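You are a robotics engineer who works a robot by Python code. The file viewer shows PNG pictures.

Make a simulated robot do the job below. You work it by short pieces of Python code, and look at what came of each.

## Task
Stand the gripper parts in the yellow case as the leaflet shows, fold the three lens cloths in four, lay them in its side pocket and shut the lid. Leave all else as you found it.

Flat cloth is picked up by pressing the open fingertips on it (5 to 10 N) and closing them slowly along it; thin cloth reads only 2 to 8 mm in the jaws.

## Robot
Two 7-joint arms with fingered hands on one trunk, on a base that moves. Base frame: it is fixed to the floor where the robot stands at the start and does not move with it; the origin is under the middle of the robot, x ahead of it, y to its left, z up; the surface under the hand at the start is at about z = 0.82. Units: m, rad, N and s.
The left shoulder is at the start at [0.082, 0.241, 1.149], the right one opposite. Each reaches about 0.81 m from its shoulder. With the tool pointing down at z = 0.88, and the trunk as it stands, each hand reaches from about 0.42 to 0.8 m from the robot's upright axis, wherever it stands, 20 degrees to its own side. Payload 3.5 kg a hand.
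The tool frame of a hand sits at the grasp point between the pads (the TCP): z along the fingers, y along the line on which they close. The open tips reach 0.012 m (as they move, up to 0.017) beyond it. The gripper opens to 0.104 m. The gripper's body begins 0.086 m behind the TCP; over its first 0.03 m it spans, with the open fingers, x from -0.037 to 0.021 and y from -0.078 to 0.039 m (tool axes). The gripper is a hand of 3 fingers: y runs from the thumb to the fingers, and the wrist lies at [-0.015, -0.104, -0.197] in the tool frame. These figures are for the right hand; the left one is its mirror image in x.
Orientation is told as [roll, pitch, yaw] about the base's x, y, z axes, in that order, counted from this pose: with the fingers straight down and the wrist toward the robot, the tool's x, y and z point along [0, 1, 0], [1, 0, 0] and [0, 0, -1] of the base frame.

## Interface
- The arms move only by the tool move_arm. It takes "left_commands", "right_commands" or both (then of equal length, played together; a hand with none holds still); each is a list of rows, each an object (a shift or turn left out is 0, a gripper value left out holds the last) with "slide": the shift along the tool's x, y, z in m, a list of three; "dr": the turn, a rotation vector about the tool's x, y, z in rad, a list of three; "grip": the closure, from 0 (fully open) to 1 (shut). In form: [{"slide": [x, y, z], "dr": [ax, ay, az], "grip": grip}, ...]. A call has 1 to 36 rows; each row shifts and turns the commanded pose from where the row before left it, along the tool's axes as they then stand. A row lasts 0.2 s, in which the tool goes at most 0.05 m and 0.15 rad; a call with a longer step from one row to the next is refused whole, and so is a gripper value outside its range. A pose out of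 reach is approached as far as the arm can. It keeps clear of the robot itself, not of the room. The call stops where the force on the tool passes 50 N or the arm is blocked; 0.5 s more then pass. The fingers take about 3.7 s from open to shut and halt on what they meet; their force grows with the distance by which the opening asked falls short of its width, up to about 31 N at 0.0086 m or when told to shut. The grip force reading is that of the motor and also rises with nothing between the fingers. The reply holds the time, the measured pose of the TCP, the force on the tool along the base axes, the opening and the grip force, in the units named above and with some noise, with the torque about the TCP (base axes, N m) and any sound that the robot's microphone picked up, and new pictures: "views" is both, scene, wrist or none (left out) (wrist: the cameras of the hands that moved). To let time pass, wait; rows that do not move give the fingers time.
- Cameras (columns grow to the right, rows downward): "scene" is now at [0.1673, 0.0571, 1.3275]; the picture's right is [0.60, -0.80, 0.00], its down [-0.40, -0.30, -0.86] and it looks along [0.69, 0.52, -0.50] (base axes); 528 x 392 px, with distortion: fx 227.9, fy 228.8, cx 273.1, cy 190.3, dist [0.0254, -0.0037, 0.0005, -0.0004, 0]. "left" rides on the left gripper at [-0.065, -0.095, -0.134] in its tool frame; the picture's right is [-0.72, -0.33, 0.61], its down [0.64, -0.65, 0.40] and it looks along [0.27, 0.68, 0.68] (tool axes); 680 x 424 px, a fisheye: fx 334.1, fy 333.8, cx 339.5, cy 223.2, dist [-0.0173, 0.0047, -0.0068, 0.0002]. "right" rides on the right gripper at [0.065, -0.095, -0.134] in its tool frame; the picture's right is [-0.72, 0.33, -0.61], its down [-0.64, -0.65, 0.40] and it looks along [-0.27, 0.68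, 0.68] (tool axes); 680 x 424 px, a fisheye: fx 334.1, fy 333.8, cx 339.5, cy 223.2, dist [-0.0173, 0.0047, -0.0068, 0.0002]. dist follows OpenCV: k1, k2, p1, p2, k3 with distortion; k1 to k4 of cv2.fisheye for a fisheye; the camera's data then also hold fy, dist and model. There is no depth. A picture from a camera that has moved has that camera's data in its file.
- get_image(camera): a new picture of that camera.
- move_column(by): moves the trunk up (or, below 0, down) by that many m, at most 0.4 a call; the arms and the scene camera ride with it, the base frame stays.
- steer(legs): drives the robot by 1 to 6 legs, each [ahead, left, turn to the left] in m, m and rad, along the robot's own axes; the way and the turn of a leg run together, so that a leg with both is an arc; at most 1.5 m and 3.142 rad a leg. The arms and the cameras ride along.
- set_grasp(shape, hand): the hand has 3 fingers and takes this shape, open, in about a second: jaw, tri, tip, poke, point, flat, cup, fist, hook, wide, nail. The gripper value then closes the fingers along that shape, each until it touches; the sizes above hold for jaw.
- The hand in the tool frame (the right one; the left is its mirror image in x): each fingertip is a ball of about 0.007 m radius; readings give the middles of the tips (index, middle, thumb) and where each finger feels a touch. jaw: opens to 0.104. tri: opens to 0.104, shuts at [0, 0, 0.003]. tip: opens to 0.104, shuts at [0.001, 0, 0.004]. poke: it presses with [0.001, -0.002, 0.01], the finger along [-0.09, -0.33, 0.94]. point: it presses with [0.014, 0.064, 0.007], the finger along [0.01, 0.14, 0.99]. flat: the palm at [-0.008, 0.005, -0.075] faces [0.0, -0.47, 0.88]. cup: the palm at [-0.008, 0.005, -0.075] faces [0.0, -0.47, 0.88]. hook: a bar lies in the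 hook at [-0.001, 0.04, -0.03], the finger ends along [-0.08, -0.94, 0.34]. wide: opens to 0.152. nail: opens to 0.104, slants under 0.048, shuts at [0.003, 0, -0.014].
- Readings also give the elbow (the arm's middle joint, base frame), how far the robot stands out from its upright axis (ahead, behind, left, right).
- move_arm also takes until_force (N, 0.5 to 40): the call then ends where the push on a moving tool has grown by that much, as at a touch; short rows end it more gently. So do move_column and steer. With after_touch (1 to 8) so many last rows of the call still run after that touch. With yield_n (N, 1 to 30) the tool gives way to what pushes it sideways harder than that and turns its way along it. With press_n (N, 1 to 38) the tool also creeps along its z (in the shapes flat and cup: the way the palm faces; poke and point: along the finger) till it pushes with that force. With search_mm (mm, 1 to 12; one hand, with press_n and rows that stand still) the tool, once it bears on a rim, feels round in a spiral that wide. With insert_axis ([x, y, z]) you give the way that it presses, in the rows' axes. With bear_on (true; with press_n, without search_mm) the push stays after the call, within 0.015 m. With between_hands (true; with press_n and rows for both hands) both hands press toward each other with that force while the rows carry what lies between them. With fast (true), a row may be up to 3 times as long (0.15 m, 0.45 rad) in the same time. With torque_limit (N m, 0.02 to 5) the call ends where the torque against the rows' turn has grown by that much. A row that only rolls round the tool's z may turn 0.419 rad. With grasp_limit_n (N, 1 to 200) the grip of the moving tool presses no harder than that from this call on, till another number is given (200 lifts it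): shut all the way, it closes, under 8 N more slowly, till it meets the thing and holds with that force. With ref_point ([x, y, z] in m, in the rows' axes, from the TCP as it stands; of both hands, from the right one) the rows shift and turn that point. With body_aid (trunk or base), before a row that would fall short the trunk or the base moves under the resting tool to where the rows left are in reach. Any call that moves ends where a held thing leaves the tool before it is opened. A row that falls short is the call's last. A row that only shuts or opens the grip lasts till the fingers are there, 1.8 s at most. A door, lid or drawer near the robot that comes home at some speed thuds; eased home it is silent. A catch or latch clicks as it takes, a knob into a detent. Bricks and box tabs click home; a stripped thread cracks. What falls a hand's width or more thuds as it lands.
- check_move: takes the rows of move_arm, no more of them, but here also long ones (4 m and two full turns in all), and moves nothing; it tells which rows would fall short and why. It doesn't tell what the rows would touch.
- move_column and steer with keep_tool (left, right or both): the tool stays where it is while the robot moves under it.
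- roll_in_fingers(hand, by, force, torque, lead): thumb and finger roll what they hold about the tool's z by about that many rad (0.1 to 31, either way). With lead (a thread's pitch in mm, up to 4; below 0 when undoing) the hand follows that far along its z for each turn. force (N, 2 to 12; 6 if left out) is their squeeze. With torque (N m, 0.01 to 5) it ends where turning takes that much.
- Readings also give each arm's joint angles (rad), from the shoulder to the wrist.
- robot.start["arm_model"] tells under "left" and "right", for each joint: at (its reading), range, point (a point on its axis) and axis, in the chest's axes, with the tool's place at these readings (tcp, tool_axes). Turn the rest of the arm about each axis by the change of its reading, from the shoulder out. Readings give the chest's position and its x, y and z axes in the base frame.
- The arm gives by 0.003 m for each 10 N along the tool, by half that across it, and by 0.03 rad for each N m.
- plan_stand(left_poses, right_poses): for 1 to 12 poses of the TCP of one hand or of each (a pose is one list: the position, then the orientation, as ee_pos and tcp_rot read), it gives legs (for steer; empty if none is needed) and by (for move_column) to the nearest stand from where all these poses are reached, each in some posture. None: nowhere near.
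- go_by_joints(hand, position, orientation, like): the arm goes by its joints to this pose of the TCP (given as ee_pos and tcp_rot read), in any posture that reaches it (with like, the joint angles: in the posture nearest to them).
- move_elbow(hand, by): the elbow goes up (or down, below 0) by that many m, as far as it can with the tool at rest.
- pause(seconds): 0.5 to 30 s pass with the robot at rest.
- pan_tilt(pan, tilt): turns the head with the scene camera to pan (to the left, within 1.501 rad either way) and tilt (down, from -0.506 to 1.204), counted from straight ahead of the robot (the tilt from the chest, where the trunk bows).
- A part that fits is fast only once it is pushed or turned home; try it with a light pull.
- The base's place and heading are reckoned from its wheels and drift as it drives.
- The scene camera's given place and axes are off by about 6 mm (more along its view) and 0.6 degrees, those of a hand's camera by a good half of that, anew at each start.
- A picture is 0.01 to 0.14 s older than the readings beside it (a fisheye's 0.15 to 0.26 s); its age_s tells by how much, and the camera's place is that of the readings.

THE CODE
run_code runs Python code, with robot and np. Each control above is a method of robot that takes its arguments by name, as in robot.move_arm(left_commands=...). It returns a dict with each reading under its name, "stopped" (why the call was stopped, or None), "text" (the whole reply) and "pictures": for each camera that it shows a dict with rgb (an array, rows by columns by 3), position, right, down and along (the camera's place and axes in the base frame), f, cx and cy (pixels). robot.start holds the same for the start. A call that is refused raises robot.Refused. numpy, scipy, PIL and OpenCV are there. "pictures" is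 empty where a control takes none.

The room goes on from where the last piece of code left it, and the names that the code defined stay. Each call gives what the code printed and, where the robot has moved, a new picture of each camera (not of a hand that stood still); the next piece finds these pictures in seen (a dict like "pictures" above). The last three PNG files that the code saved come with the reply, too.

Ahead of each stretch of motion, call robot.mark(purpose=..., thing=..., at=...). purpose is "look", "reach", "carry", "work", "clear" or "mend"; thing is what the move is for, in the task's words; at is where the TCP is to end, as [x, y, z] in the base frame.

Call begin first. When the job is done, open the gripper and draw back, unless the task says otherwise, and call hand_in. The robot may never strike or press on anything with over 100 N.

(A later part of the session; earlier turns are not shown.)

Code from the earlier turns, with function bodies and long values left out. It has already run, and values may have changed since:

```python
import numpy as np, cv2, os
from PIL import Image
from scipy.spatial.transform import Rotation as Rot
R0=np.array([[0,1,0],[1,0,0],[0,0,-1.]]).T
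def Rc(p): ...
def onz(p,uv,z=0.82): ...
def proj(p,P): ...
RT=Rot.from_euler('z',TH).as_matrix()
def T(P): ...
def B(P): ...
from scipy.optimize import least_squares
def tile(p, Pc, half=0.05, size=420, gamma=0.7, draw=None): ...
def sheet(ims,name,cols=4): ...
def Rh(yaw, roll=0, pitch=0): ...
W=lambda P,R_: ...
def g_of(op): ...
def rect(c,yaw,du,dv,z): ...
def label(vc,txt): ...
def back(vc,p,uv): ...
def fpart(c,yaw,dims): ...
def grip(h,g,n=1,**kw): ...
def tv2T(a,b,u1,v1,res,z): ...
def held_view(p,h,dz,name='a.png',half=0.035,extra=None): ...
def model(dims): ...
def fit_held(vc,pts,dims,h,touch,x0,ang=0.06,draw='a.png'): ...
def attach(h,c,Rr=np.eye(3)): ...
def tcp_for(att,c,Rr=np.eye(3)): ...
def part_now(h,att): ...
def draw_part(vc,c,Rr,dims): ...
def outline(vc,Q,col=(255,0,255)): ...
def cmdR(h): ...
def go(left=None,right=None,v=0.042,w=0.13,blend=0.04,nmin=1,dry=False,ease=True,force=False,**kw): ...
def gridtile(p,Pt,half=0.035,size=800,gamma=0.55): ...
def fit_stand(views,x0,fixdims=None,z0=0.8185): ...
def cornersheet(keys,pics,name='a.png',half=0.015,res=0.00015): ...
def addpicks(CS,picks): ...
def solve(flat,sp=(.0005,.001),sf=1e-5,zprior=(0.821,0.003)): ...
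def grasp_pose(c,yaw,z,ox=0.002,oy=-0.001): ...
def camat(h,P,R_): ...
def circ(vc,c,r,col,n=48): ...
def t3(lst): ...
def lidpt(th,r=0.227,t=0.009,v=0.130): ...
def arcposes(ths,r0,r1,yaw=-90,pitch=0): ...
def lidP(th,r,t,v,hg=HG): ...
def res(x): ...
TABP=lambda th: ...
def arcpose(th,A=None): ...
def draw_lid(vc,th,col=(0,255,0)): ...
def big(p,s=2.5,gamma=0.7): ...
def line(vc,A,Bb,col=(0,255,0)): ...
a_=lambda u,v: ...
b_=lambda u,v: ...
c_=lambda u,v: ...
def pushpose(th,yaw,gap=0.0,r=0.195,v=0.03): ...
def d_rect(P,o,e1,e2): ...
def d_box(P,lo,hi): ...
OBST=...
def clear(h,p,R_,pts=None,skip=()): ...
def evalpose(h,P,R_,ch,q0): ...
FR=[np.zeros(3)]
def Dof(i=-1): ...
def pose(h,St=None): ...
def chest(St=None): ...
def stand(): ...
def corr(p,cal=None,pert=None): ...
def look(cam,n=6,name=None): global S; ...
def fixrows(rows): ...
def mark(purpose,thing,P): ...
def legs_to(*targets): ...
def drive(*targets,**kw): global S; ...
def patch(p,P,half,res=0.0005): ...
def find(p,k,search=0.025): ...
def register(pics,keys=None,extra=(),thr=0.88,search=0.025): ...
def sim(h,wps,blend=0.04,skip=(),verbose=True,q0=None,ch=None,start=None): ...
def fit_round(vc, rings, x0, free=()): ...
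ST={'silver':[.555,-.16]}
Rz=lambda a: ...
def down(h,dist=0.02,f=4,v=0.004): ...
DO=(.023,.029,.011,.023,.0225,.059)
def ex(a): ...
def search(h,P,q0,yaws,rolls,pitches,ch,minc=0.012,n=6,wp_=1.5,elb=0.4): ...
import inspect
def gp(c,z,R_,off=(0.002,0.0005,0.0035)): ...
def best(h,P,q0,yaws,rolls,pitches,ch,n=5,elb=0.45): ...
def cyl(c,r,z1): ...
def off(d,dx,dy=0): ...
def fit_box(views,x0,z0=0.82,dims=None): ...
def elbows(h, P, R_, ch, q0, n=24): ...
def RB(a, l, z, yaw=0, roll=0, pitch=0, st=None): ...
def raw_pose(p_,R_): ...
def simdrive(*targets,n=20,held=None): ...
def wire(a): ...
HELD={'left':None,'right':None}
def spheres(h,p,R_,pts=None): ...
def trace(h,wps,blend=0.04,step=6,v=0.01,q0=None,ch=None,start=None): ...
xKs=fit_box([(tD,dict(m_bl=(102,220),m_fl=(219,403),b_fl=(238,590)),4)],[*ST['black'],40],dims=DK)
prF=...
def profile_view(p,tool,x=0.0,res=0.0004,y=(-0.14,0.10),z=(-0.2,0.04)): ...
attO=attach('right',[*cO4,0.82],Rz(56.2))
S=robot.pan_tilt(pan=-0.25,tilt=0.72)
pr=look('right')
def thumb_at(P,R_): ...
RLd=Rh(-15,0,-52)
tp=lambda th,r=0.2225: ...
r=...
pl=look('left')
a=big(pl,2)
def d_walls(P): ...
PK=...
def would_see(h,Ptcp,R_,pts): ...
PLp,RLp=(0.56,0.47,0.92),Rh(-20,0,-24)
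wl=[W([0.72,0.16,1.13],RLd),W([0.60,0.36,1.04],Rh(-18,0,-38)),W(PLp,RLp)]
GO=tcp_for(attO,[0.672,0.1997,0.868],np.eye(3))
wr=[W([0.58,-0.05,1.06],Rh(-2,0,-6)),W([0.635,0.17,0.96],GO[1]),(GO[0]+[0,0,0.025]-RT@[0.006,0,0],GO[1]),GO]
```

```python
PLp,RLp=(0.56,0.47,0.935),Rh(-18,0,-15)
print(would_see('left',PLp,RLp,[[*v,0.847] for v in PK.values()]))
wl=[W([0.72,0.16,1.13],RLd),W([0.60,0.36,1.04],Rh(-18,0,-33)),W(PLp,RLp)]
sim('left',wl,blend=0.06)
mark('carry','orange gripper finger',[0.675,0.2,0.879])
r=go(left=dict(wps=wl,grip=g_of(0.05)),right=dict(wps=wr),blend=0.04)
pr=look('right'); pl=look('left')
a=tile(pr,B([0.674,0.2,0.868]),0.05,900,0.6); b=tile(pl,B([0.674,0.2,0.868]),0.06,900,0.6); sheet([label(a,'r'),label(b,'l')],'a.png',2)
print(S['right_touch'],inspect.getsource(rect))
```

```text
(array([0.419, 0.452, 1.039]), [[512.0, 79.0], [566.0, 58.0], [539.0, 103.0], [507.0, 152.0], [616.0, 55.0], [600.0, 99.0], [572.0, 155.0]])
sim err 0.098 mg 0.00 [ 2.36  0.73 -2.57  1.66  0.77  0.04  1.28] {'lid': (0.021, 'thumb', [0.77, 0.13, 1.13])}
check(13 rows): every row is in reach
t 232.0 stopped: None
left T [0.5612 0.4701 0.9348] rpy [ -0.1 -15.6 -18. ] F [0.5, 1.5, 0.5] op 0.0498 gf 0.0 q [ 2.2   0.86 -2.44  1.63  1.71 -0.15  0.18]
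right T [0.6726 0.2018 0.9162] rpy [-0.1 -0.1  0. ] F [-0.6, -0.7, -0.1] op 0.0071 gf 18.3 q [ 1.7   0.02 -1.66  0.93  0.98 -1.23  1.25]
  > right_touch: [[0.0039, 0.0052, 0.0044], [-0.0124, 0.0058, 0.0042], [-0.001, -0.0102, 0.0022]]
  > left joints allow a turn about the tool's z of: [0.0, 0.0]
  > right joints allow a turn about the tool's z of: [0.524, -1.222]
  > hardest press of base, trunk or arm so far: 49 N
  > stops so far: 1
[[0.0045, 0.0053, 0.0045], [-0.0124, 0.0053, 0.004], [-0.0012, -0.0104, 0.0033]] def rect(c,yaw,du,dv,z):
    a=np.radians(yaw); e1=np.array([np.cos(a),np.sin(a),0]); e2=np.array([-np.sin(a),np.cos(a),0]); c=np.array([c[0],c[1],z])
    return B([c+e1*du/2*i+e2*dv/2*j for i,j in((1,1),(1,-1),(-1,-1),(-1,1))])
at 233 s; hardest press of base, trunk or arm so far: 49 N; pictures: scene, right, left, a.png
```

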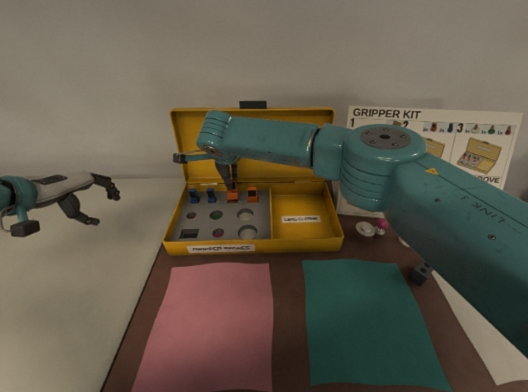

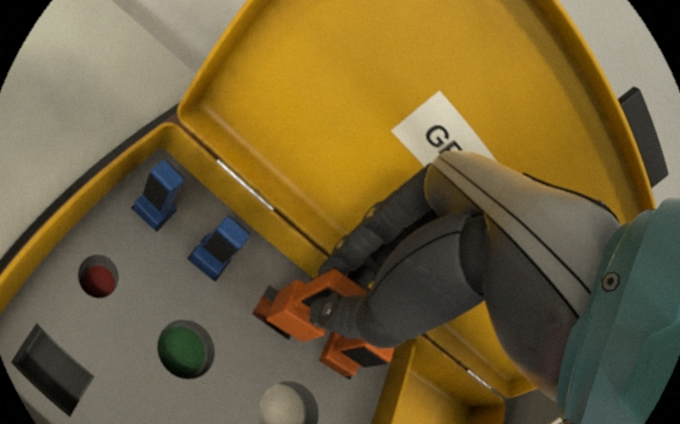

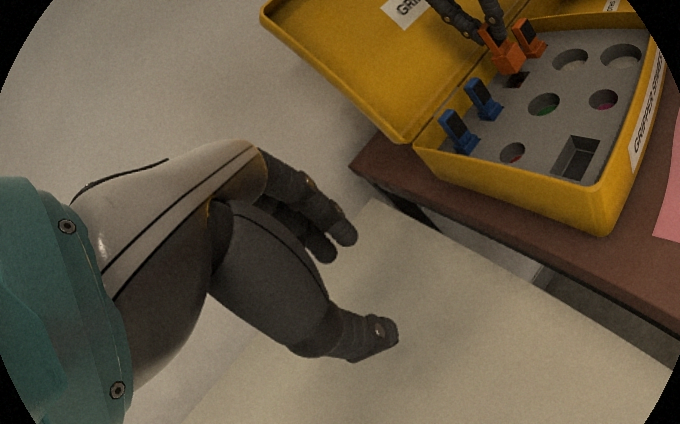

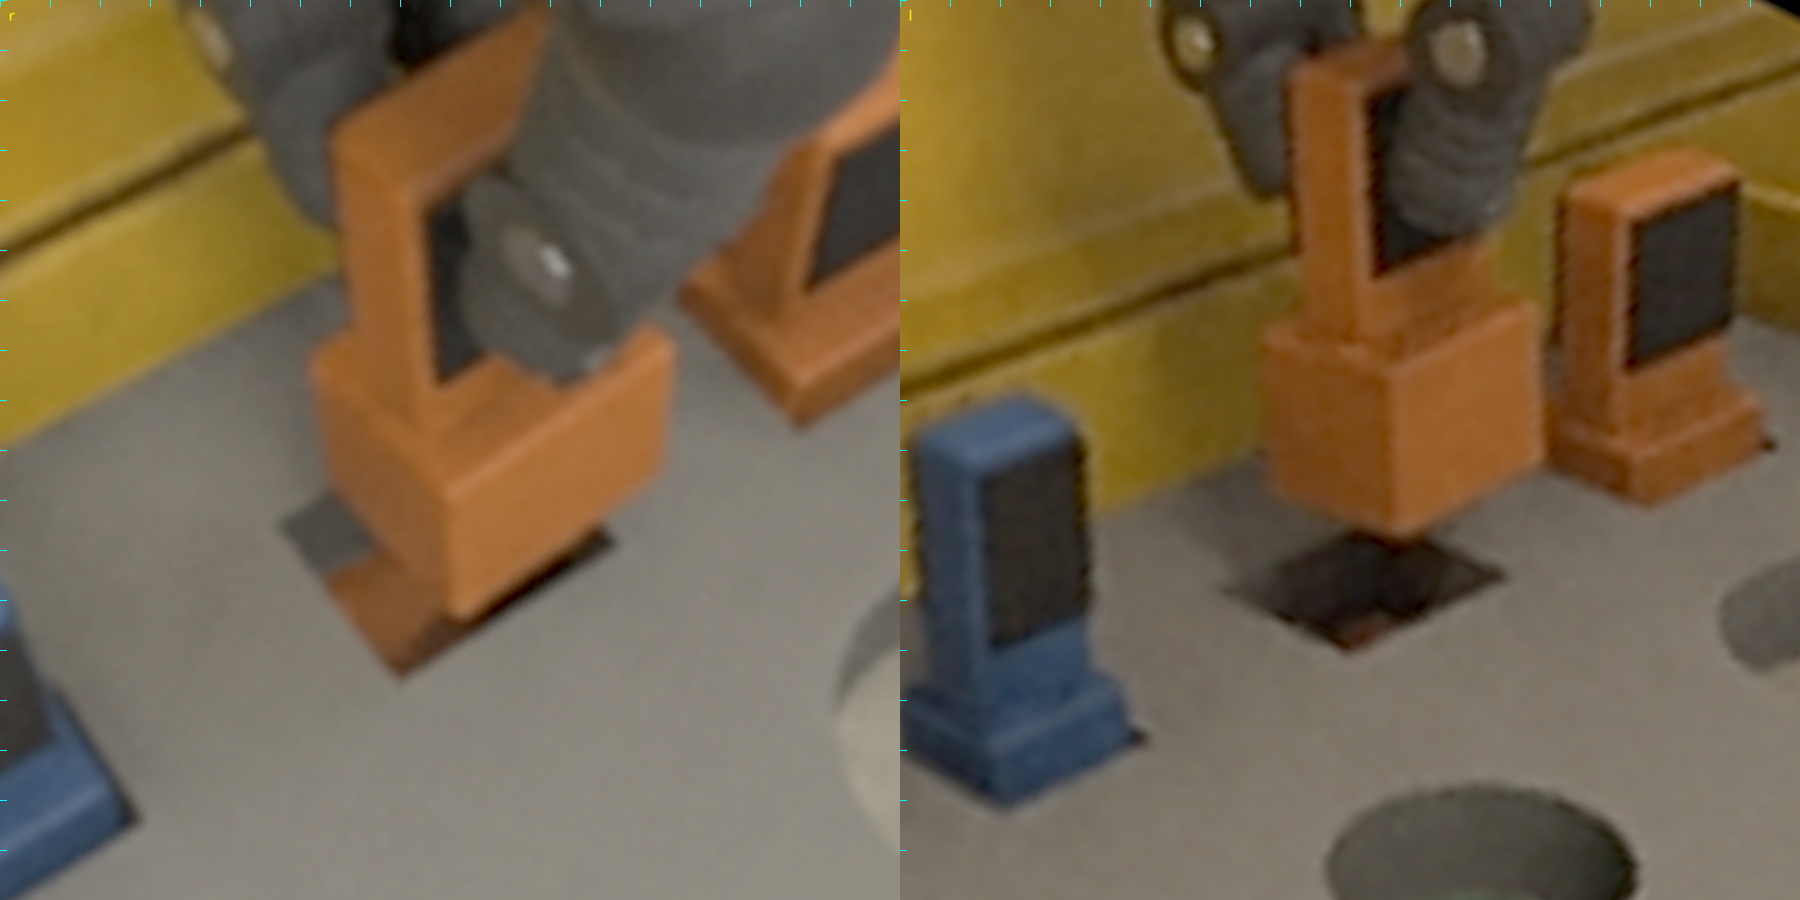

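```python
ZF=0.847
def pocket_rect(vc,pts,x0,dims=None):
    sg=dict(bl=(1,1),br=(1,-1),fr=(-1,-1),fl=(-1,1))
    def res(x):
        d=dims or x[3:]; r=[]
        for k,uv in pts.items(): r+=list((T(onz(vc,uv,ZF))-(np.array([x[0],x[1],ZF])+Rz(x[2])@[sg[k][0]*d[0]/2,sg[k][1]*d[1]/2,0]))[:2]*1000)
        return np.array(r)
    s=least_squares(res,x0,x_scale=[.001,.001,1]+[.001]*(len(x0)-3)); print('pocket',s.x,'res',np.abs(s.fun).max().round(2)); return s.x
def shifted(vc,d):
    o=dict(vc); o['position']=vc['position']+RT@np.array([d[0],d[1],0]); return o
def fit_free(views,dims,x0,ang=0.15):
    M=model(dims)
    def res(x):
        Rr=Rot.from_rotvec(x[3:]).as_matrix(); r=[]
        for vc,pts,sg in views:
            for k,uv in pts.items(): r+=list((proj(vc,B(x[:3]+Rr@M[k]))-uv)/sg)
        return np.r_[r,(x[3:]-x0[3:])/ang]
    s=least_squares(res,x0,x_scale=.001); x=s.x; print('base centre',x[:3].round(4),'rot deg',np.degrees(x[3:]).round(1),'maxres',np.abs(s.fun).max().round(1)); return x[:3],Rot.from_rotvec(x[3:]).as_matrix()
k1=pocket_rect(a,dict(bl=(276,524),fl=(400,687),fr=(620,541)),[.675,.2,0,.026,.032])
k2=pocket_rect(b,dict(bl=(319,588),fl=(449,657),fr=(609,574)),[.675,.2,0,.026,.032])
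b2=shifted(b,k1[:2]-k2[:2])
va=(a,dict(t_bl=(331,135),m_bl=(310,362),m_fl=(451,497),m_fr=(678,343),b_bl=(331,494),b_fl=(460,621),b_fr=(664,473)),4)
vb=(b2,dict(t_bl=(391,68),m_bl=(361,343),m_fl=(493,377),m_fr=(638,306),b_bl=(370,493),b_fl=(498,541),b_fr=(643,461)),4)
c,Rr=fit_free([va,vb],DO,np.array([.672,.2,.868,0,0,0])); print('TCP',T(pose('right')[0]))
fit_free([va],DO,np.array([.672,.2,.868,0,0,0]));
t1=tile(pr,B([0.674,0.2,0.868]),0.05,900,0.6); t2=shifted(tile(pl,B([0.674,0.2,0.868]),0.06,900,0.6),k1[:2]-k2[:2])
for t_ in(t1,t2): draw_part(t_,c,Rr,DO); outline(t_,rect(k1,k1[2],k1[3],k1[4],ZF),(255,0,0))
sheet([t1,t2],'a.png',2)
```

```text
pocket [0.6755 0.1993 0.88   0.0265 0.0324] res 0.23
pocket [0.6739 0.1972 0.1939 0.0256 0.0315] res 0.49
base centre [0.67   0.1964 0.8637] rot deg [-1.2  3.6  4.1] maxres 2.5
TCP [0.673  0.2011 0.9158]
base centre [0.6691 0.1968 0.8651] rot deg [-1.3  3.5  4.6] maxres 1.8
at 233 s; hardest press of base, trunk or arm so far: 49 N; pictures: a.png
```

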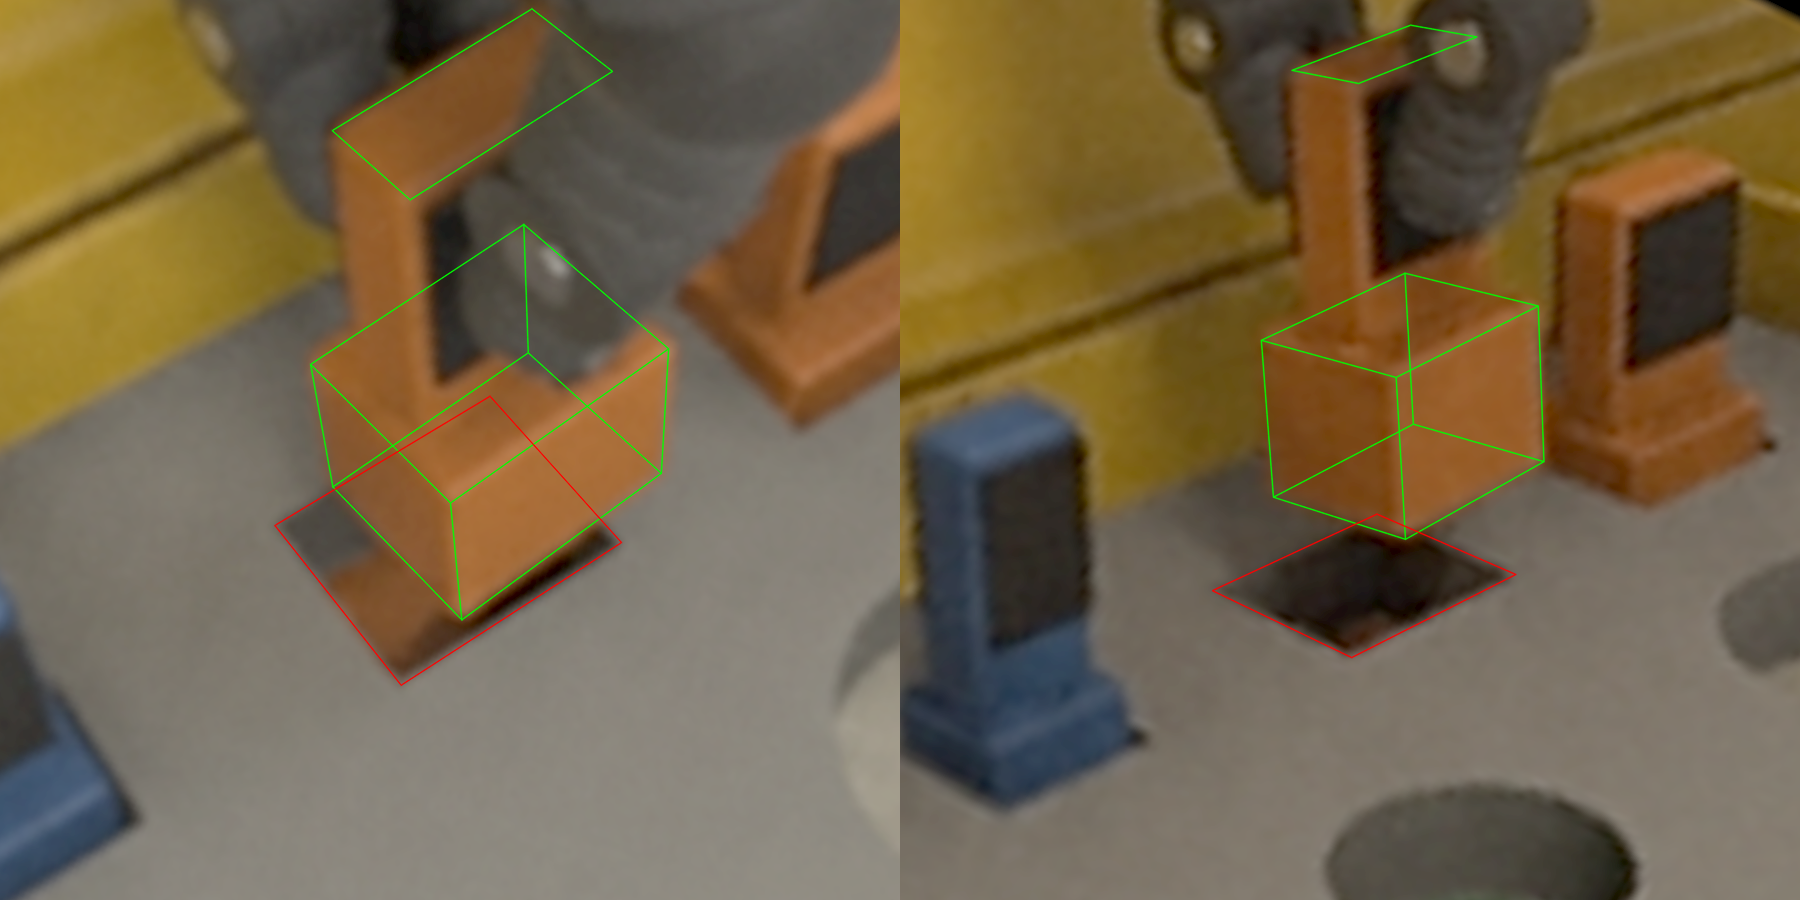

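```python
def tool_tile(p,c=(0,0,0.025),half=0.035,size=900,gamma=0.6):
    p=corr(p); p_,R_=p['tool']
    if p['fr']!=len(FR)-1 or True:
        raw=p['raw']; o=dict(p)
    # view in tool axes, the same for every picture of that camera
    M=(Rh(0)@R_.T); o['position']=B([0.6,0,1.0])+M@(p['position']-p_)
    for k in('right','down','along'): o[k]=M@p[k]
    return tile(o,B([0.6,0,1.0])+Rh(0)@np.array(c),half,size,gamma)
sheet([label(tool_tile(prF),'grasp'),label(tool_tile(pr),'now')],'a.png',2)
print(prF['tool'][1].T@(prF['position']-prF['tool'][0]),pr['tool'][1].T@(pr['position']-pr['tool'][0]))
```

```text
[ 0.0669 -0.0964 -0.1349] [ 0.0676 -0.0966 -0.1352]
at 233 s; hardest press of base, trunk or arm so far: 49 N; pictures: a.png
```

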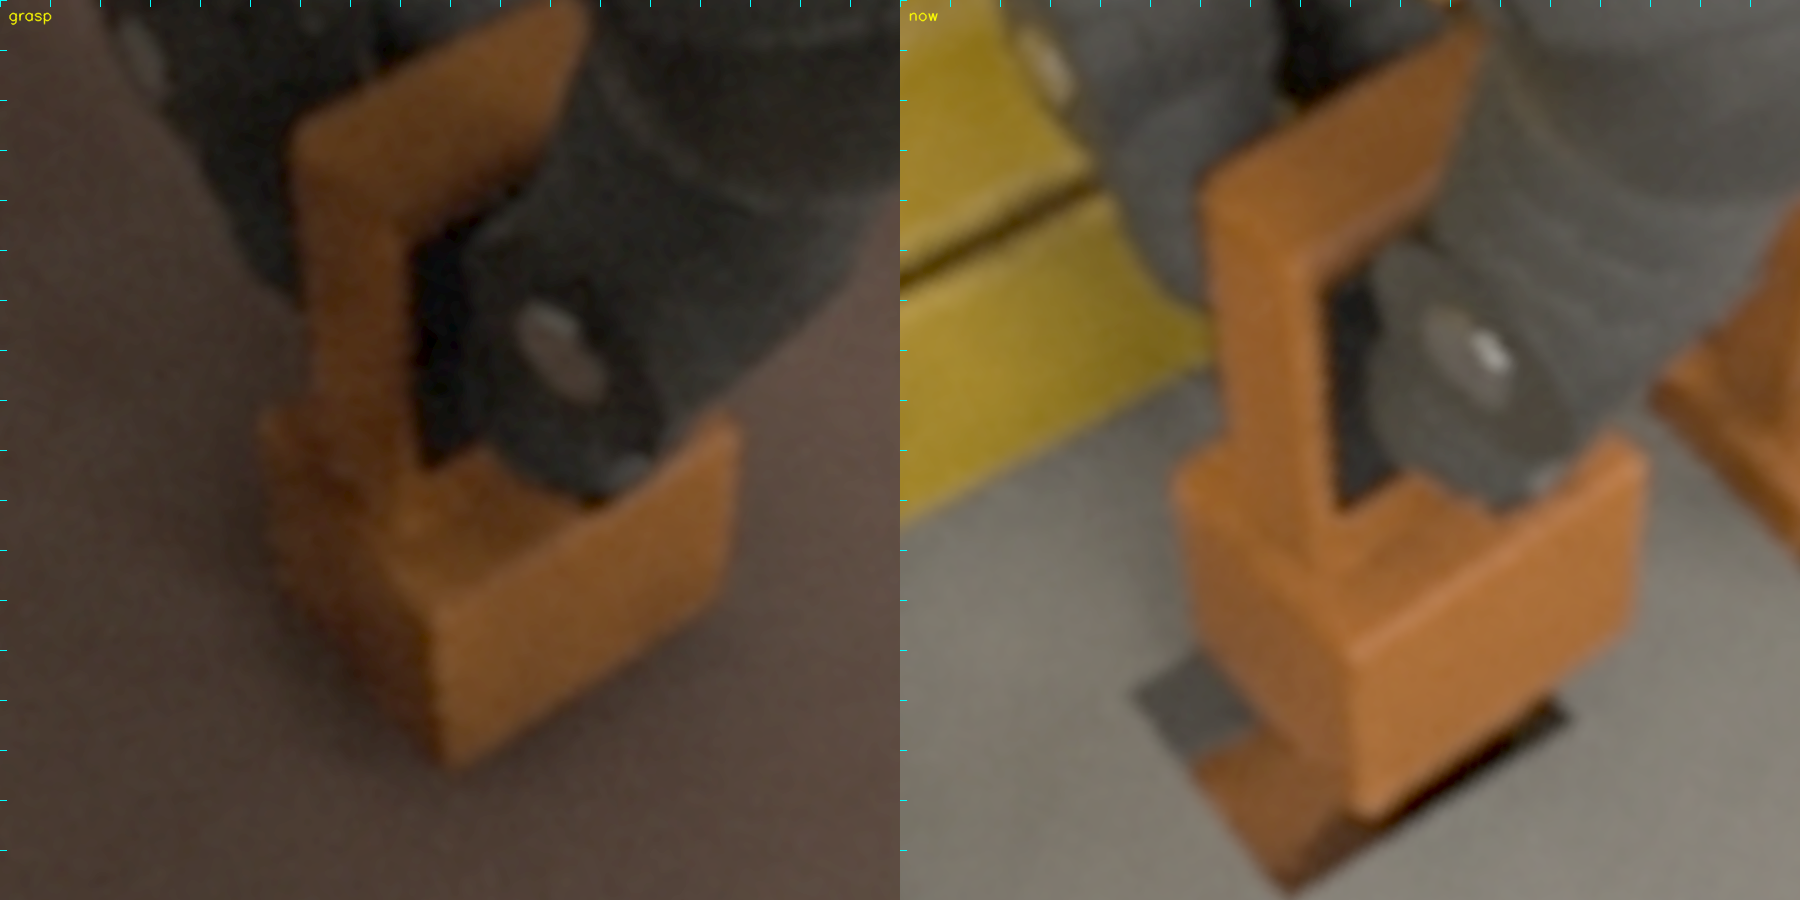

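```python
attO=attach('right',c,Rr)
G=tcp_for(attO,[0.6755,0.1993,0.8502],Rz(0.5)); print(T(G[0]))
r=go(right=dict(wps=[G]),v=0.012,blend=0.003)
pr=look('right'); pl=look('left'); dL=k1[:2]-k2[:2]
def both(c,half=0.035,size=900): return tile(pr,B(c),half,size,0.6),shifted(tile(pl,B(np.array(c)-[*dL,0]),half,size,0.6),dL)
a,b=both([0.675,0.2,0.858]); sheet([label(a,'r'),label(b,'l')],'a.png',2); print(part_now('right',attO))
```

```text
[0.6755 0.2028 0.9025]
check(2 rows): every row is in reach
t 233.5 stopped: None
right T [0.6754 0.2034 0.9022] rpy [ 1.4 -3.3 -3.3] F [-0.3, -0.1, -0.4] op 0.0071 gf 18.2 q [ 1.68  0.03 -1.68  0.97  0.89 -1.22  1.39]
  > right_touch: [[0.0039, 0.0048, 0.0038], [-0.0118, 0.0065, 0.0033], [-0.0007, -0.0098, 0.0021]]
  > right joints allow a turn about the tool's z of: [0.524, -1.396]
  > hardest press of base, trunk or arm so far: 49 N
  > stops so far: 1
(array([0.6749, 0.2002, 0.8497]), array([[ 0.9998, -0.0167,  0.0077],
       [ 0.0168,  0.9999, -0.0038],
       [-0.0076,  0.0039,  1.    ]]))
at 234 s; hardest press of base, trunk or arm so far: 49 N; pictures: scene, right, a.png
```

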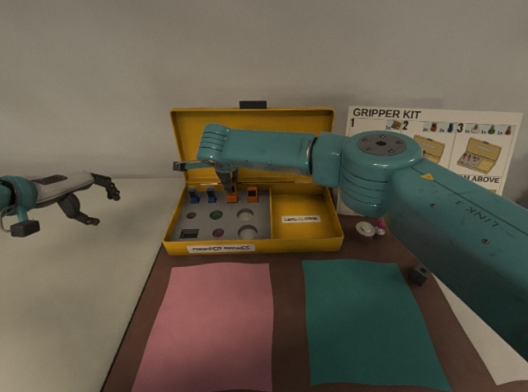

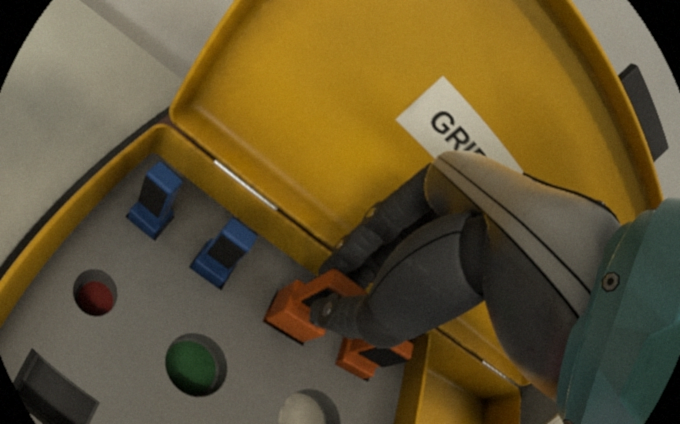

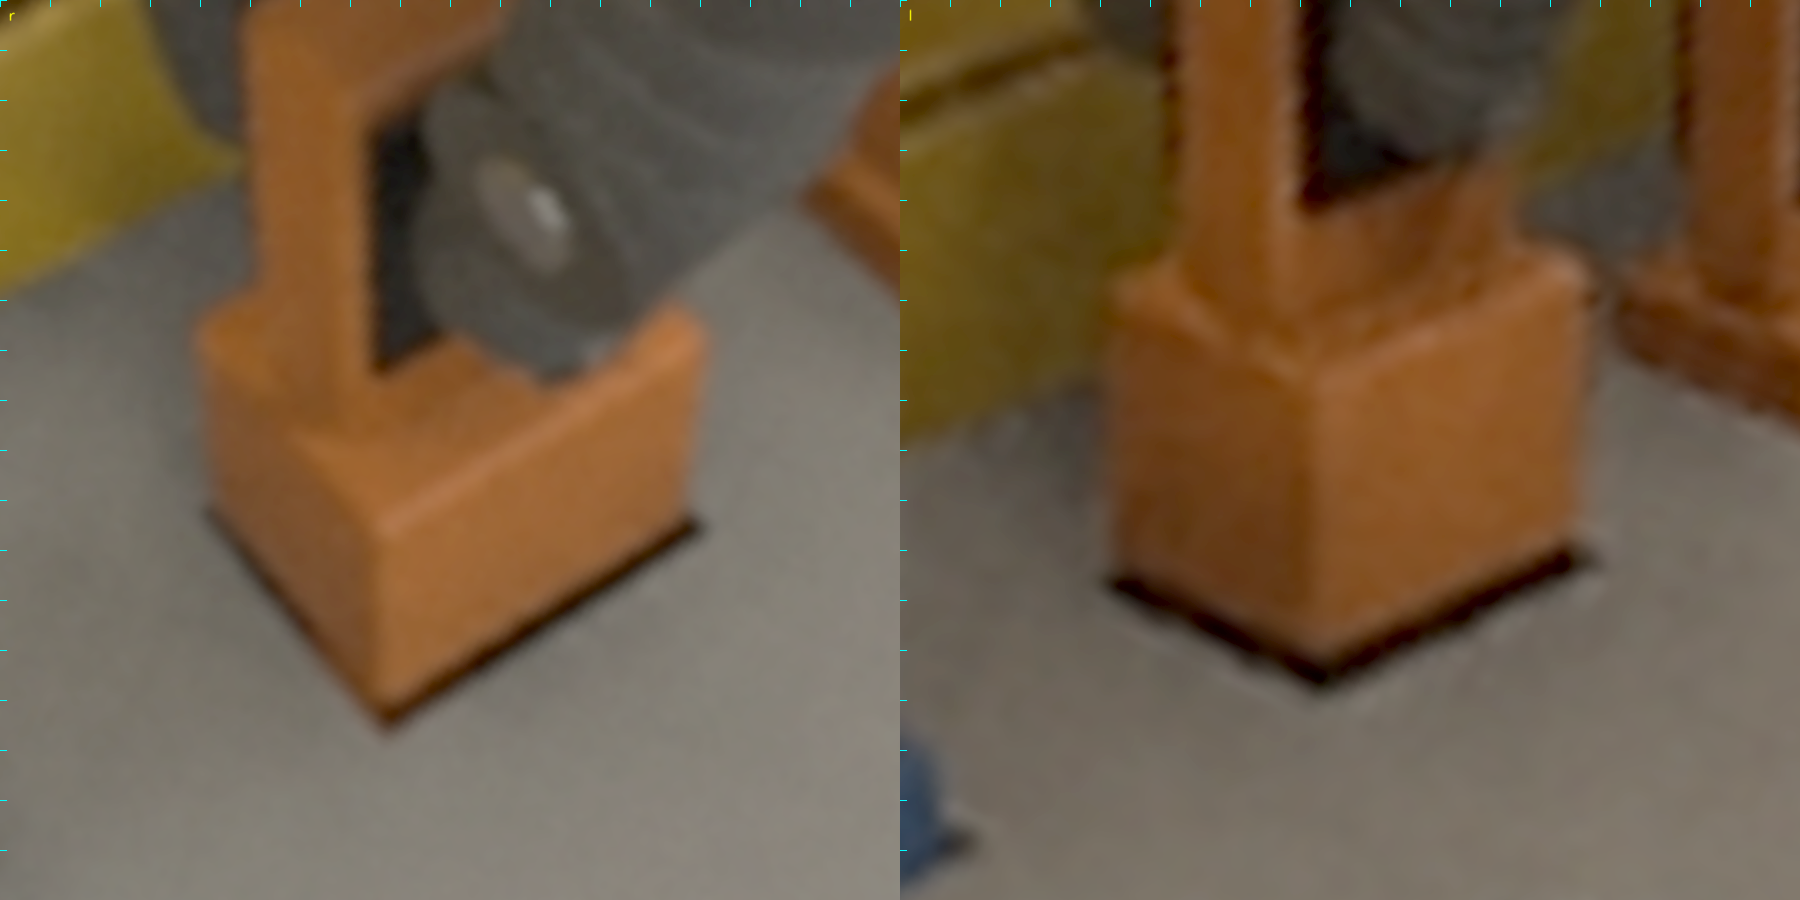

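```python
def insert(h,d,depth=0.02,f=4,v=0.004,first=0.002):
    p_,R_=pose(h); dd=RT@np.array([d[0],d[1],0])
    return go(**{h:dict(wps=[(p_+dd-[0,0,first],R_),(p_+dd-[0,0,depth],R_)])},v=v,ease=False,blend=0.0005,until_force=f)
insert('right',(0.0005,-0.0008),0.021); print(part_now('right',attO)[0])
pr=look('right'); pl=look('left'); a,b=both([0.675,0.2,0.858],0.05); sheet([a,b],'a.png',2)
```

```text
check(6 rows): every row is in reach
t 236.2 stopped: stopped in row 6 (right hand): the force on the tool changed by as much as was asked; the commanded pose now lies on the row's line, as far along as the tool got
right T [0.6755 0.2027 0.8836] rpy [ 1.4 -3.2 -3.2] F [-0.5, -0.5, 1.0] op 0.0071 gf 18.1 q [ 1.64  0.02 -1.69  0.94  0.87 -1.19  1.4 ]
  > right_touch: [[0.0045, 0.0056, 0.0041], [-0.0117, 0.0063, 0.0039], [-0.0008, -0.0098, 0.0027]]
  > right joints allow a turn about the tool's z of: [0.349, -1.396]
  > hardest press of base, trunk or arm so far: 49 N
  > stops so far: 1
  > stopped in row 6 (right hand): the force on the tool changed by as much as was asked; the commanded pose now lies on the row's line, as far along as the tool got
[0.6751 0.1994 0.8313]
at 237 s; hardest press of base, trunk or arm so far: 49 N; pictures: scene, right, a.png
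```

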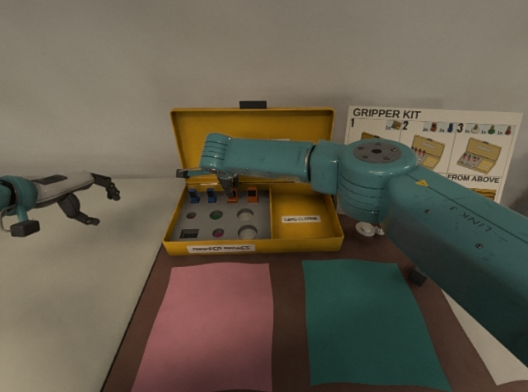

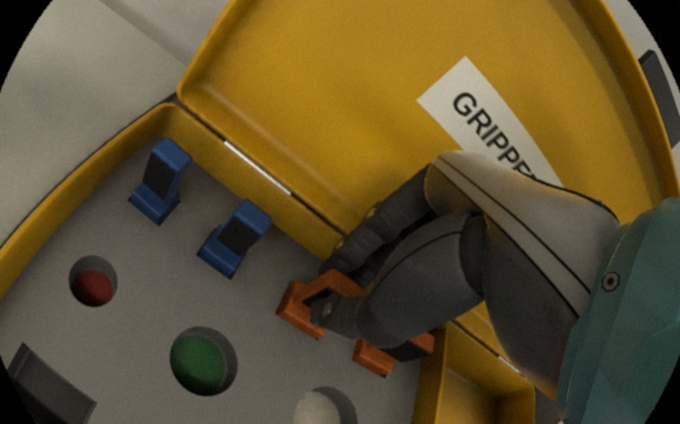

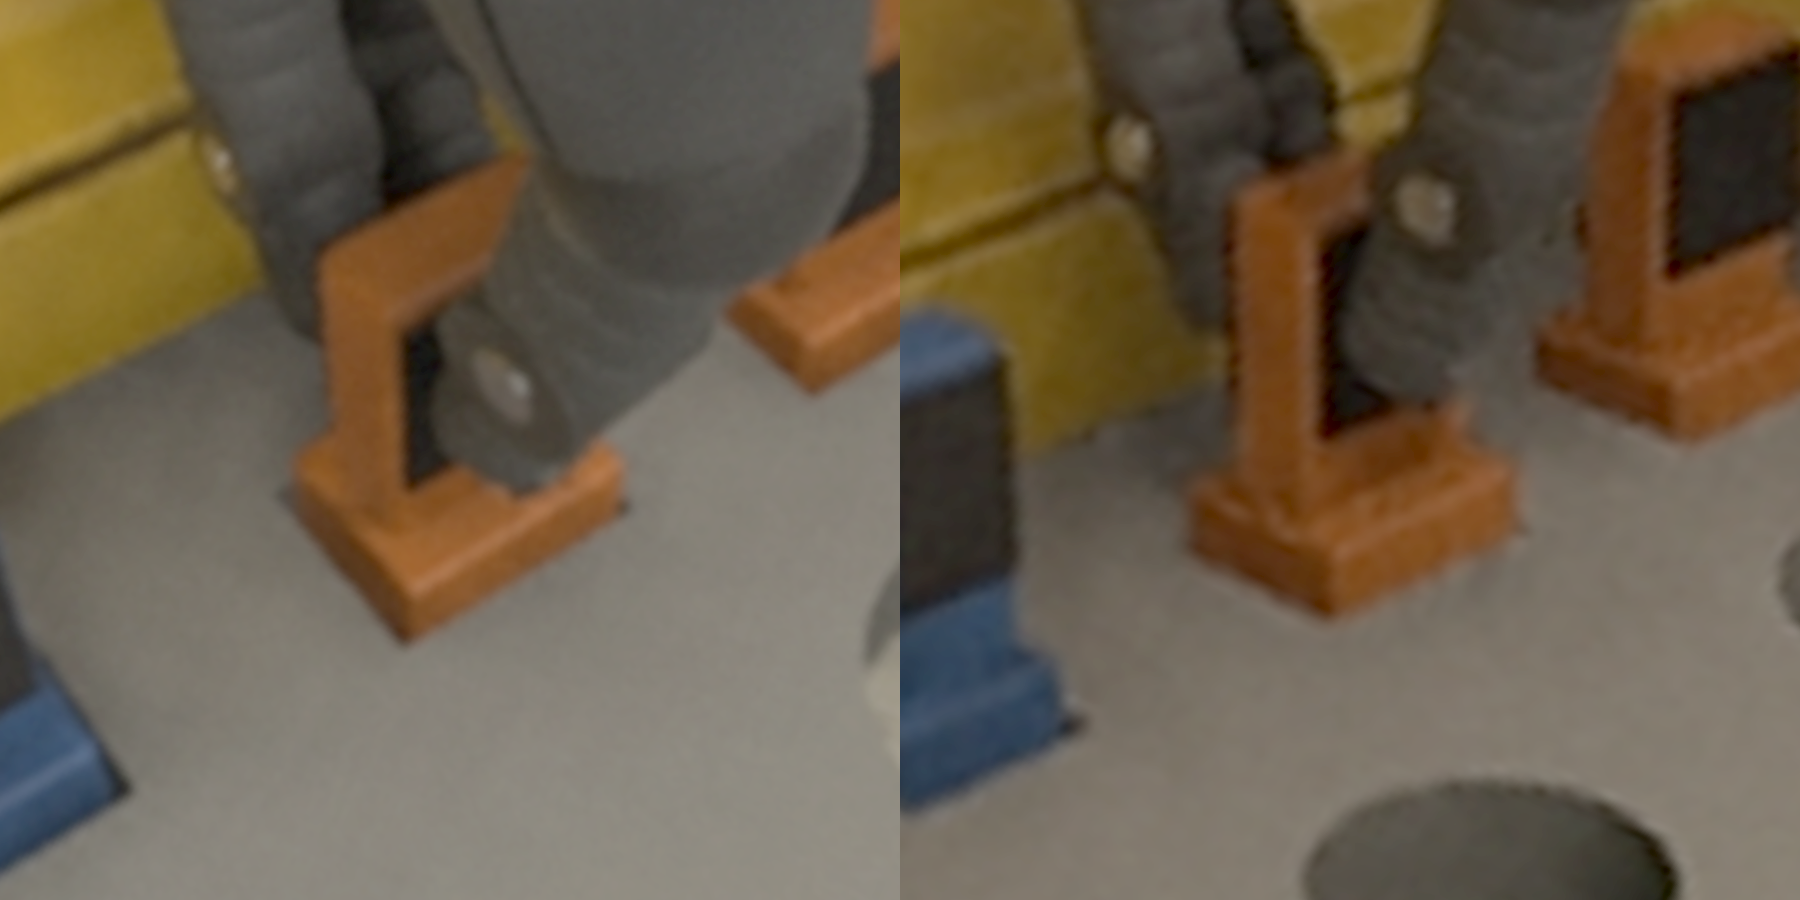

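```python
mark('clear','orange gripper finger',T(pose('right')[0])+[0,0,.05])
grip('right',g_of(0.025)); HELD['right']=None
OBST['black']=cyl(xKs[:2],0.022,0.859)
for i,v_ in enumerate((0.140,0.1995,0.2605,0.31)): OBST['f%d'%i]=(lambda v_:lambda P:d_box(P,[.668,v_-.012,.83],[.683,v_+.012,.891]))(v_)
p_,Rn=pose('right'); P0=T(p_); RW=Rh(-8)
wr=[W([P0[0],P0[1],0.925],Rn),W([0.62,0.12,0.955],Rh(0)),W([0.545,-0.19,0.945],RW),W([*ST['white'],0.915],RW),W([*ST['white'],0.888],RW)]
sim('right',wr,blend=0.025)
mark('reach','white suction cup',[*ST['white'],0.853])
r=go(right=dict(wps=wr,grip=g_of(0.036),gfrom=0.3),blend=0.025); print(T(np.array(S['right_elbow'])))
pr=look('right'); a=tile(pr,B([*ST['white'],0.845]),0.04,800,0.6); sheet([label(a,'r')],'a.png',1)
```

```text
t 237.9 stopped: None
right T [0.6756 0.2027 0.8832] rpy [ 1.4 -3.3 -3.2] F [-0.7, -0.5, 0.2] op 0.0235 gf 0.2 q [ 1.64  0.02 -1.69  0.94  0.87 -1.19  1.4 ]
  > left_mean force: [0.32, 1.53, 0.47]
  > right_mean force: [-0.39, -0.47, 0.76]
  > right joints allow a turn about the tool's z of: [0.349, -1.396]
  > hardest press of base, trunk or arm so far: 49 N
  > stops so far: 1
sim err 0.000 mg 0.32 [ 1.71  1.62 -1.78  2.1   0.88 -0.98  1.07] {'case': (0.032, 'finger', [0.68, 0.2, 0.9]), 'white': (0.028, 'finger', [0.54, -0.27, 0.89]), 'lid': (0.019, 'finger', [0.68, 0.2, 0.9]), 'f0': (0.04, 'finger', [0.68, 0.2, 0.9]), 'f1': (0.014, 'finger', [0.68, 0.2, 0.9]), 'f2': (0.043, 'thumb', [0.68, 0.2, 0.9])}
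check(15 rows): every row is in reach
t 241.3 stopped: None
right T [ 0.5377 -0.2739  0.8874] rpy [ 0.   0.1 -8.1] F [-0.6, -0.3, 0.4] op 0.0334 gf 0.0 q [ 1.62  1.62 -1.69  2.1   0.88 -0.98  1.07]
  > right joints allow a turn about the tool's z of: [2.094, -3.491]
  > hardest press of base, trunk or arm so far: 49 N
  > stops so far: 1
[ 0.1897 -0.4236  1.147 ]
at 242 s; hardest press of base, trunk or arm so far: 49 N; pictures: scene, right, a.png
```

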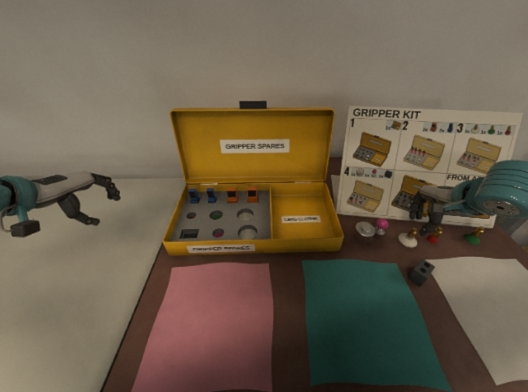

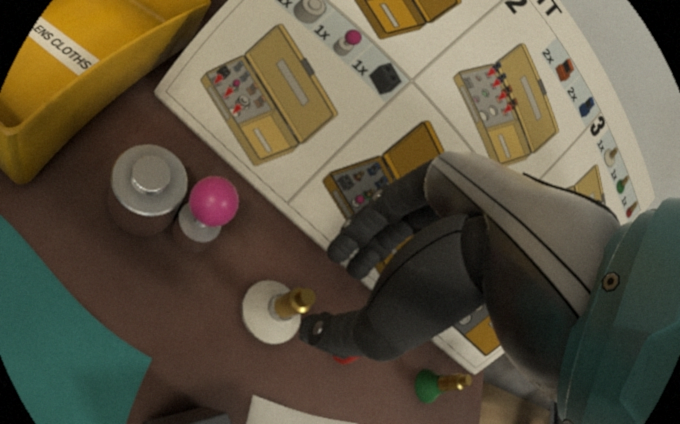

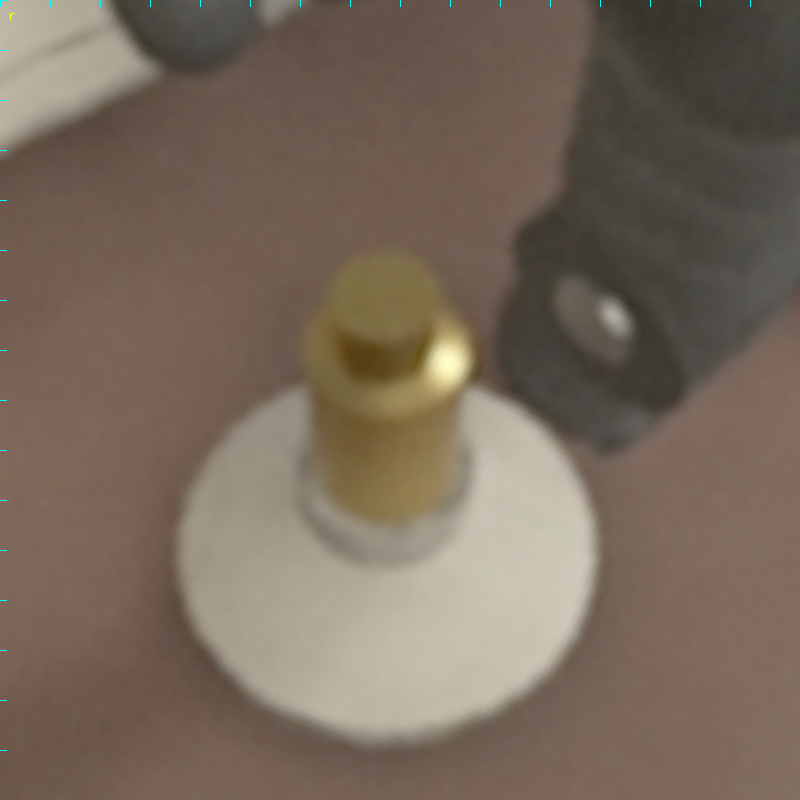

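```python
x=fit_round(a,[(0.0224,0.8215,[(177,545),(598,548),(388,746),(240,688),(540,686),(215,445),(562,445)]),(0,0.8668,[(387,298)])],ST['white'],free=[('r',0),('z',1)])
ST['white']=x[:2]; prW=pr
G=gp(x[:2],0.848,RW,off=(-0.002,0.002,0.0035)); print(T(G[0]))
r=go(right=dict(wps=[(G[0]+[0,0,0.022],RW),G]),v=0.02,blend=0.008)
if r and not r['stopped']:
    grip('right',1.0,grasp_limit_n=7)
    pr=look('right'); prG=pr; held_view(pr,'right',0.012,half=0.04); print(S['right_fingertips'])
```

```text
[ 0.5364 -0.2704  0.0231  0.8668] res mm [-0.2 -0.4  0.4 -0.2 -0.   0.2  0.2 -0.1 -0.1]
[ 0.5347 -0.2682  0.8515]
check(2 rows): every row is in reach
t 242.6 stopped: None
right T [ 0.5354 -0.2678  0.8512] rpy [ 0.1 -0.4 -8.1] F [-0.6, -0.4, 0.1] op 0.0334 gf 0.1 q [ 1.55  1.58 -1.75  2.08  0.74 -0.9   1.2 ]
  > right joints allow a turn about the tool's z of: [2.094, -0.524]
  > hardest press of base, trunk or arm so far: 49 N
  > stops so far: 1
t 244.4 stopped: None
right T [ 0.535  -0.2681  0.8516] rpy [ 0.1 -0.4 -8.1] F [-0.8, -0.3, 0.4] op 0.0063 gf 5.5 q [ 1.55  1.58 -1.75  2.08  0.74 -0.9   1.2 ]
  > left_mean force: [0.93, 1.04, 0.29]
  > right_mean force: [-0.71, -0.18, 0.37]
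  > right_touch: [[0.0023, 0.0052, 0.0034], [-0.007, 0.0056, 0.0046], [-0.0011, -0.0059, 0.0037]]
  > right joints allow a turn about the tool's z of: [2.094, -0.524]
  > hardest press of base, trunk or arm so far: 49 N
  > stops so far: 1
[[0.0059, 0.0093, 0.0047], [-0.011, 0.0098, 0.004], [-0.0002, -0.0121, 0.0035]]
at 245 s; hardest press of base, trunk or arm so far: 49 N; pictures: scene, right, a.png
```

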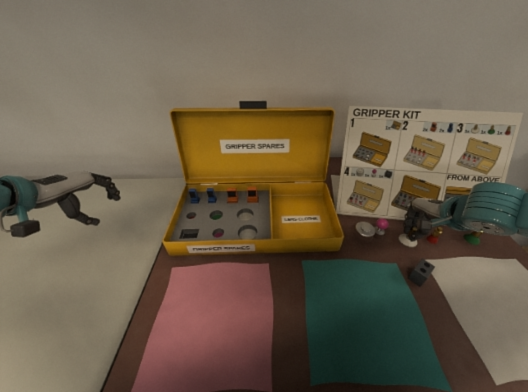

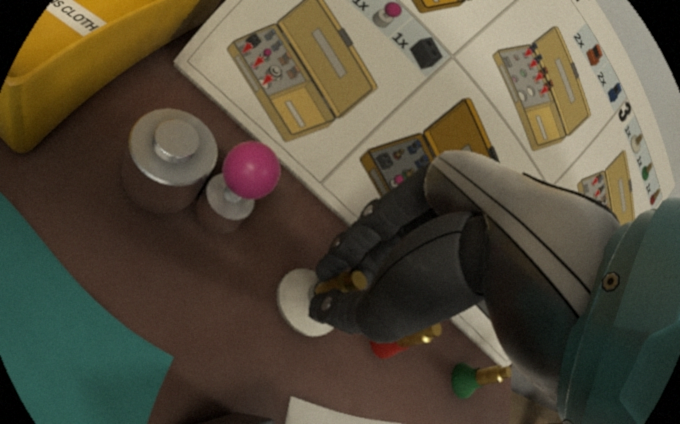

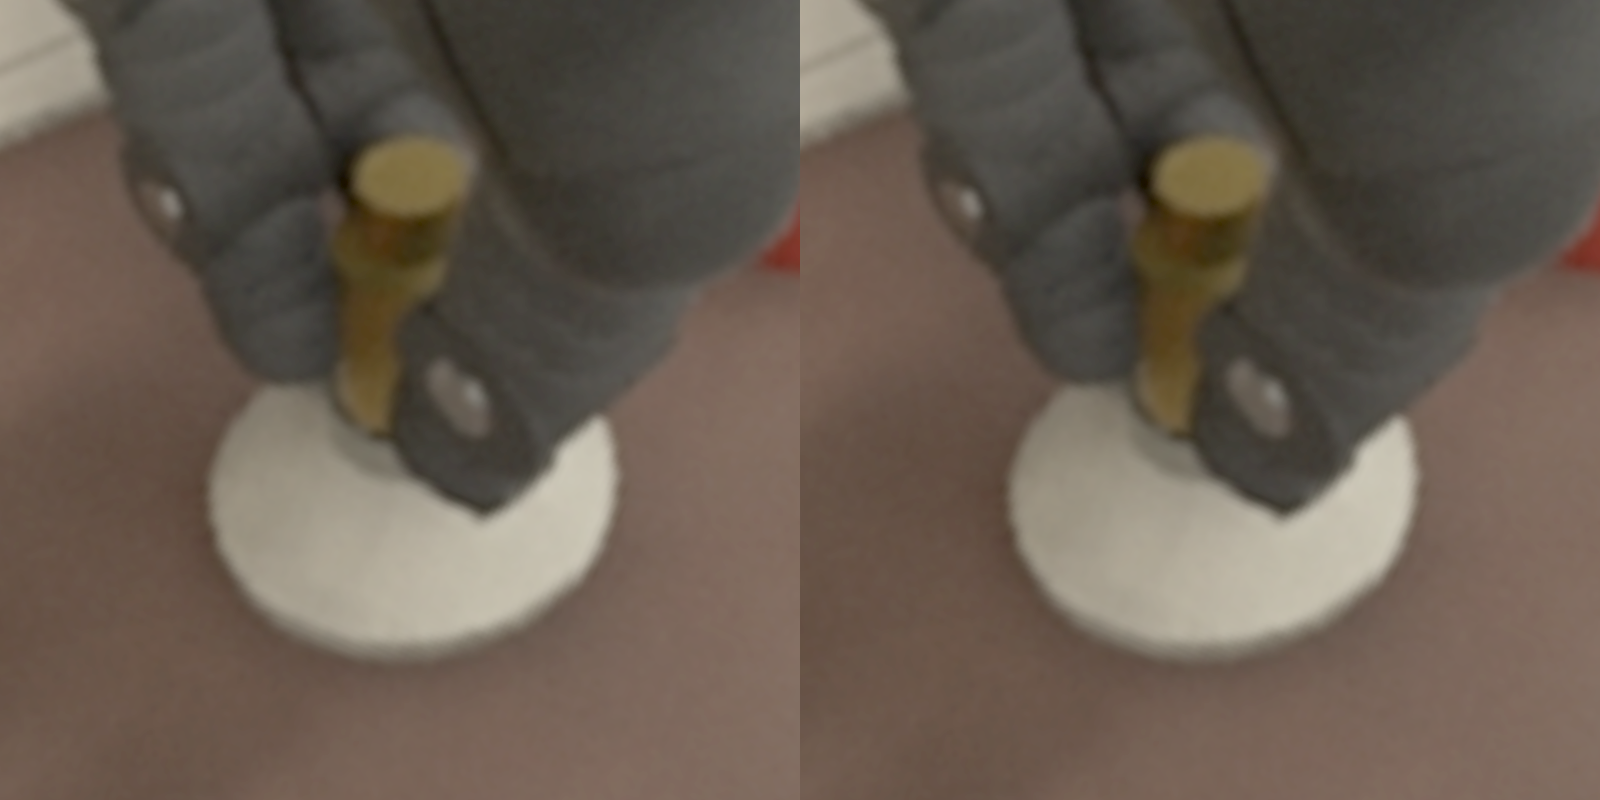

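```python
def carry_to(name,key,att,yaw,zb=0.864,zt=0.935,an0=None):
    p_,Rn=pose('right'); P0=T(p_); y0=np.degrees(Rot.from_matrix(RT.T@Rn@R0.T).as_euler('xyz'))[2]
    G=tcp_for(att,[*PK[key],zb],Rz(yaw-y0) if an0 is None else Rz(an0)); PG=T(G[0])
    Rm=lambda f:Rot.from_rotvec(Rot.from_matrix(G[1]@Rn.T).as_rotvec()*f).as_matrix()@Rn
    wr=[W([P0[0],P0[1],P0[2]+0.05],Rn),W([P0[0]*.85+PG[0]*.15,P0[1]*.85+PG[1]*.15,zt],Rm(.15)),W([P0[0]*.15+PG[0]*.85,P0[1]*.1+PG[1]*.9,zt],Rm(.9)),(G[0]+[0,0,0.02],G[1]),G]
    sim('right',wr,blend=0.03); mark('carry',name,PG-[0,0,zb-0.8313]); return wr
attW=attach('right',[*ST['white'],0.82]); del OBST['white']; HELD['right']=(np.array([0,0,0.012]),0.024)
wr=carry_to('white suction cup','white',attW,35)
r=go(right=dict(wps=wr),blend=0.03)
pr=look('right'); pl=look('left'); a,b=both([*PK['white'],0.868],0.05); sheet([label(a,'r'),label(b,'l')],'a.png',2); print(part_now('right',attW)[0])
```

```text
sim err 0.000 mg 0.34 [ 1.64  0.43 -1.61  1.49  1.01 -0.99  0.83] {'case': (0.013, 'held', [0.61, 0.16, 0.9]), 'table': (0.008, 'held', [0.54, -0.27, 0.86]), 'mag': (0.012, 'held', [0.54, -0.23, 0.92]), 'silver': (0.038, 'held', [0.55, -0.19, 0.93]), 'red': (0.038, 'held', [0.54, -0.27, 0.86]), 'black': (0.044, 'thumb', [0.54, -0.27, 0.86]), 'f0': (0.032, 'held', [0.61, 0.16, 0.9]), 'f1': (0.034, 'finger', [0.61, 0.16, 0.9])}
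check(14 rows): every row is in reach
t 248.2 stopped: None
right T [0.6125 0.1602 0.8952] rpy [-0.1 -0.1 34.8] F [-0.2, -0.2, -0.2] op 0.004 gf 7.1 q [ 1.68  0.42 -1.68  1.49  1.04 -0.96  0.87]
  > right_touch: [[0.0034, 0.0059, 0.0038], [-0.0075, 0.0044, 0.004], [-0.0017, -0.0058, 0.0026]]
  > right joints allow a turn about the tool's z of: [1.745, -1.396]
  > hardest press of base, trunk or arm so far: 49 N
  > stops so far: 1
[0.6151 0.1592 0.8636]
at 249 s; hardest press of base, trunk or arm so far: 49 N; pictures: scene, right, a.png
```

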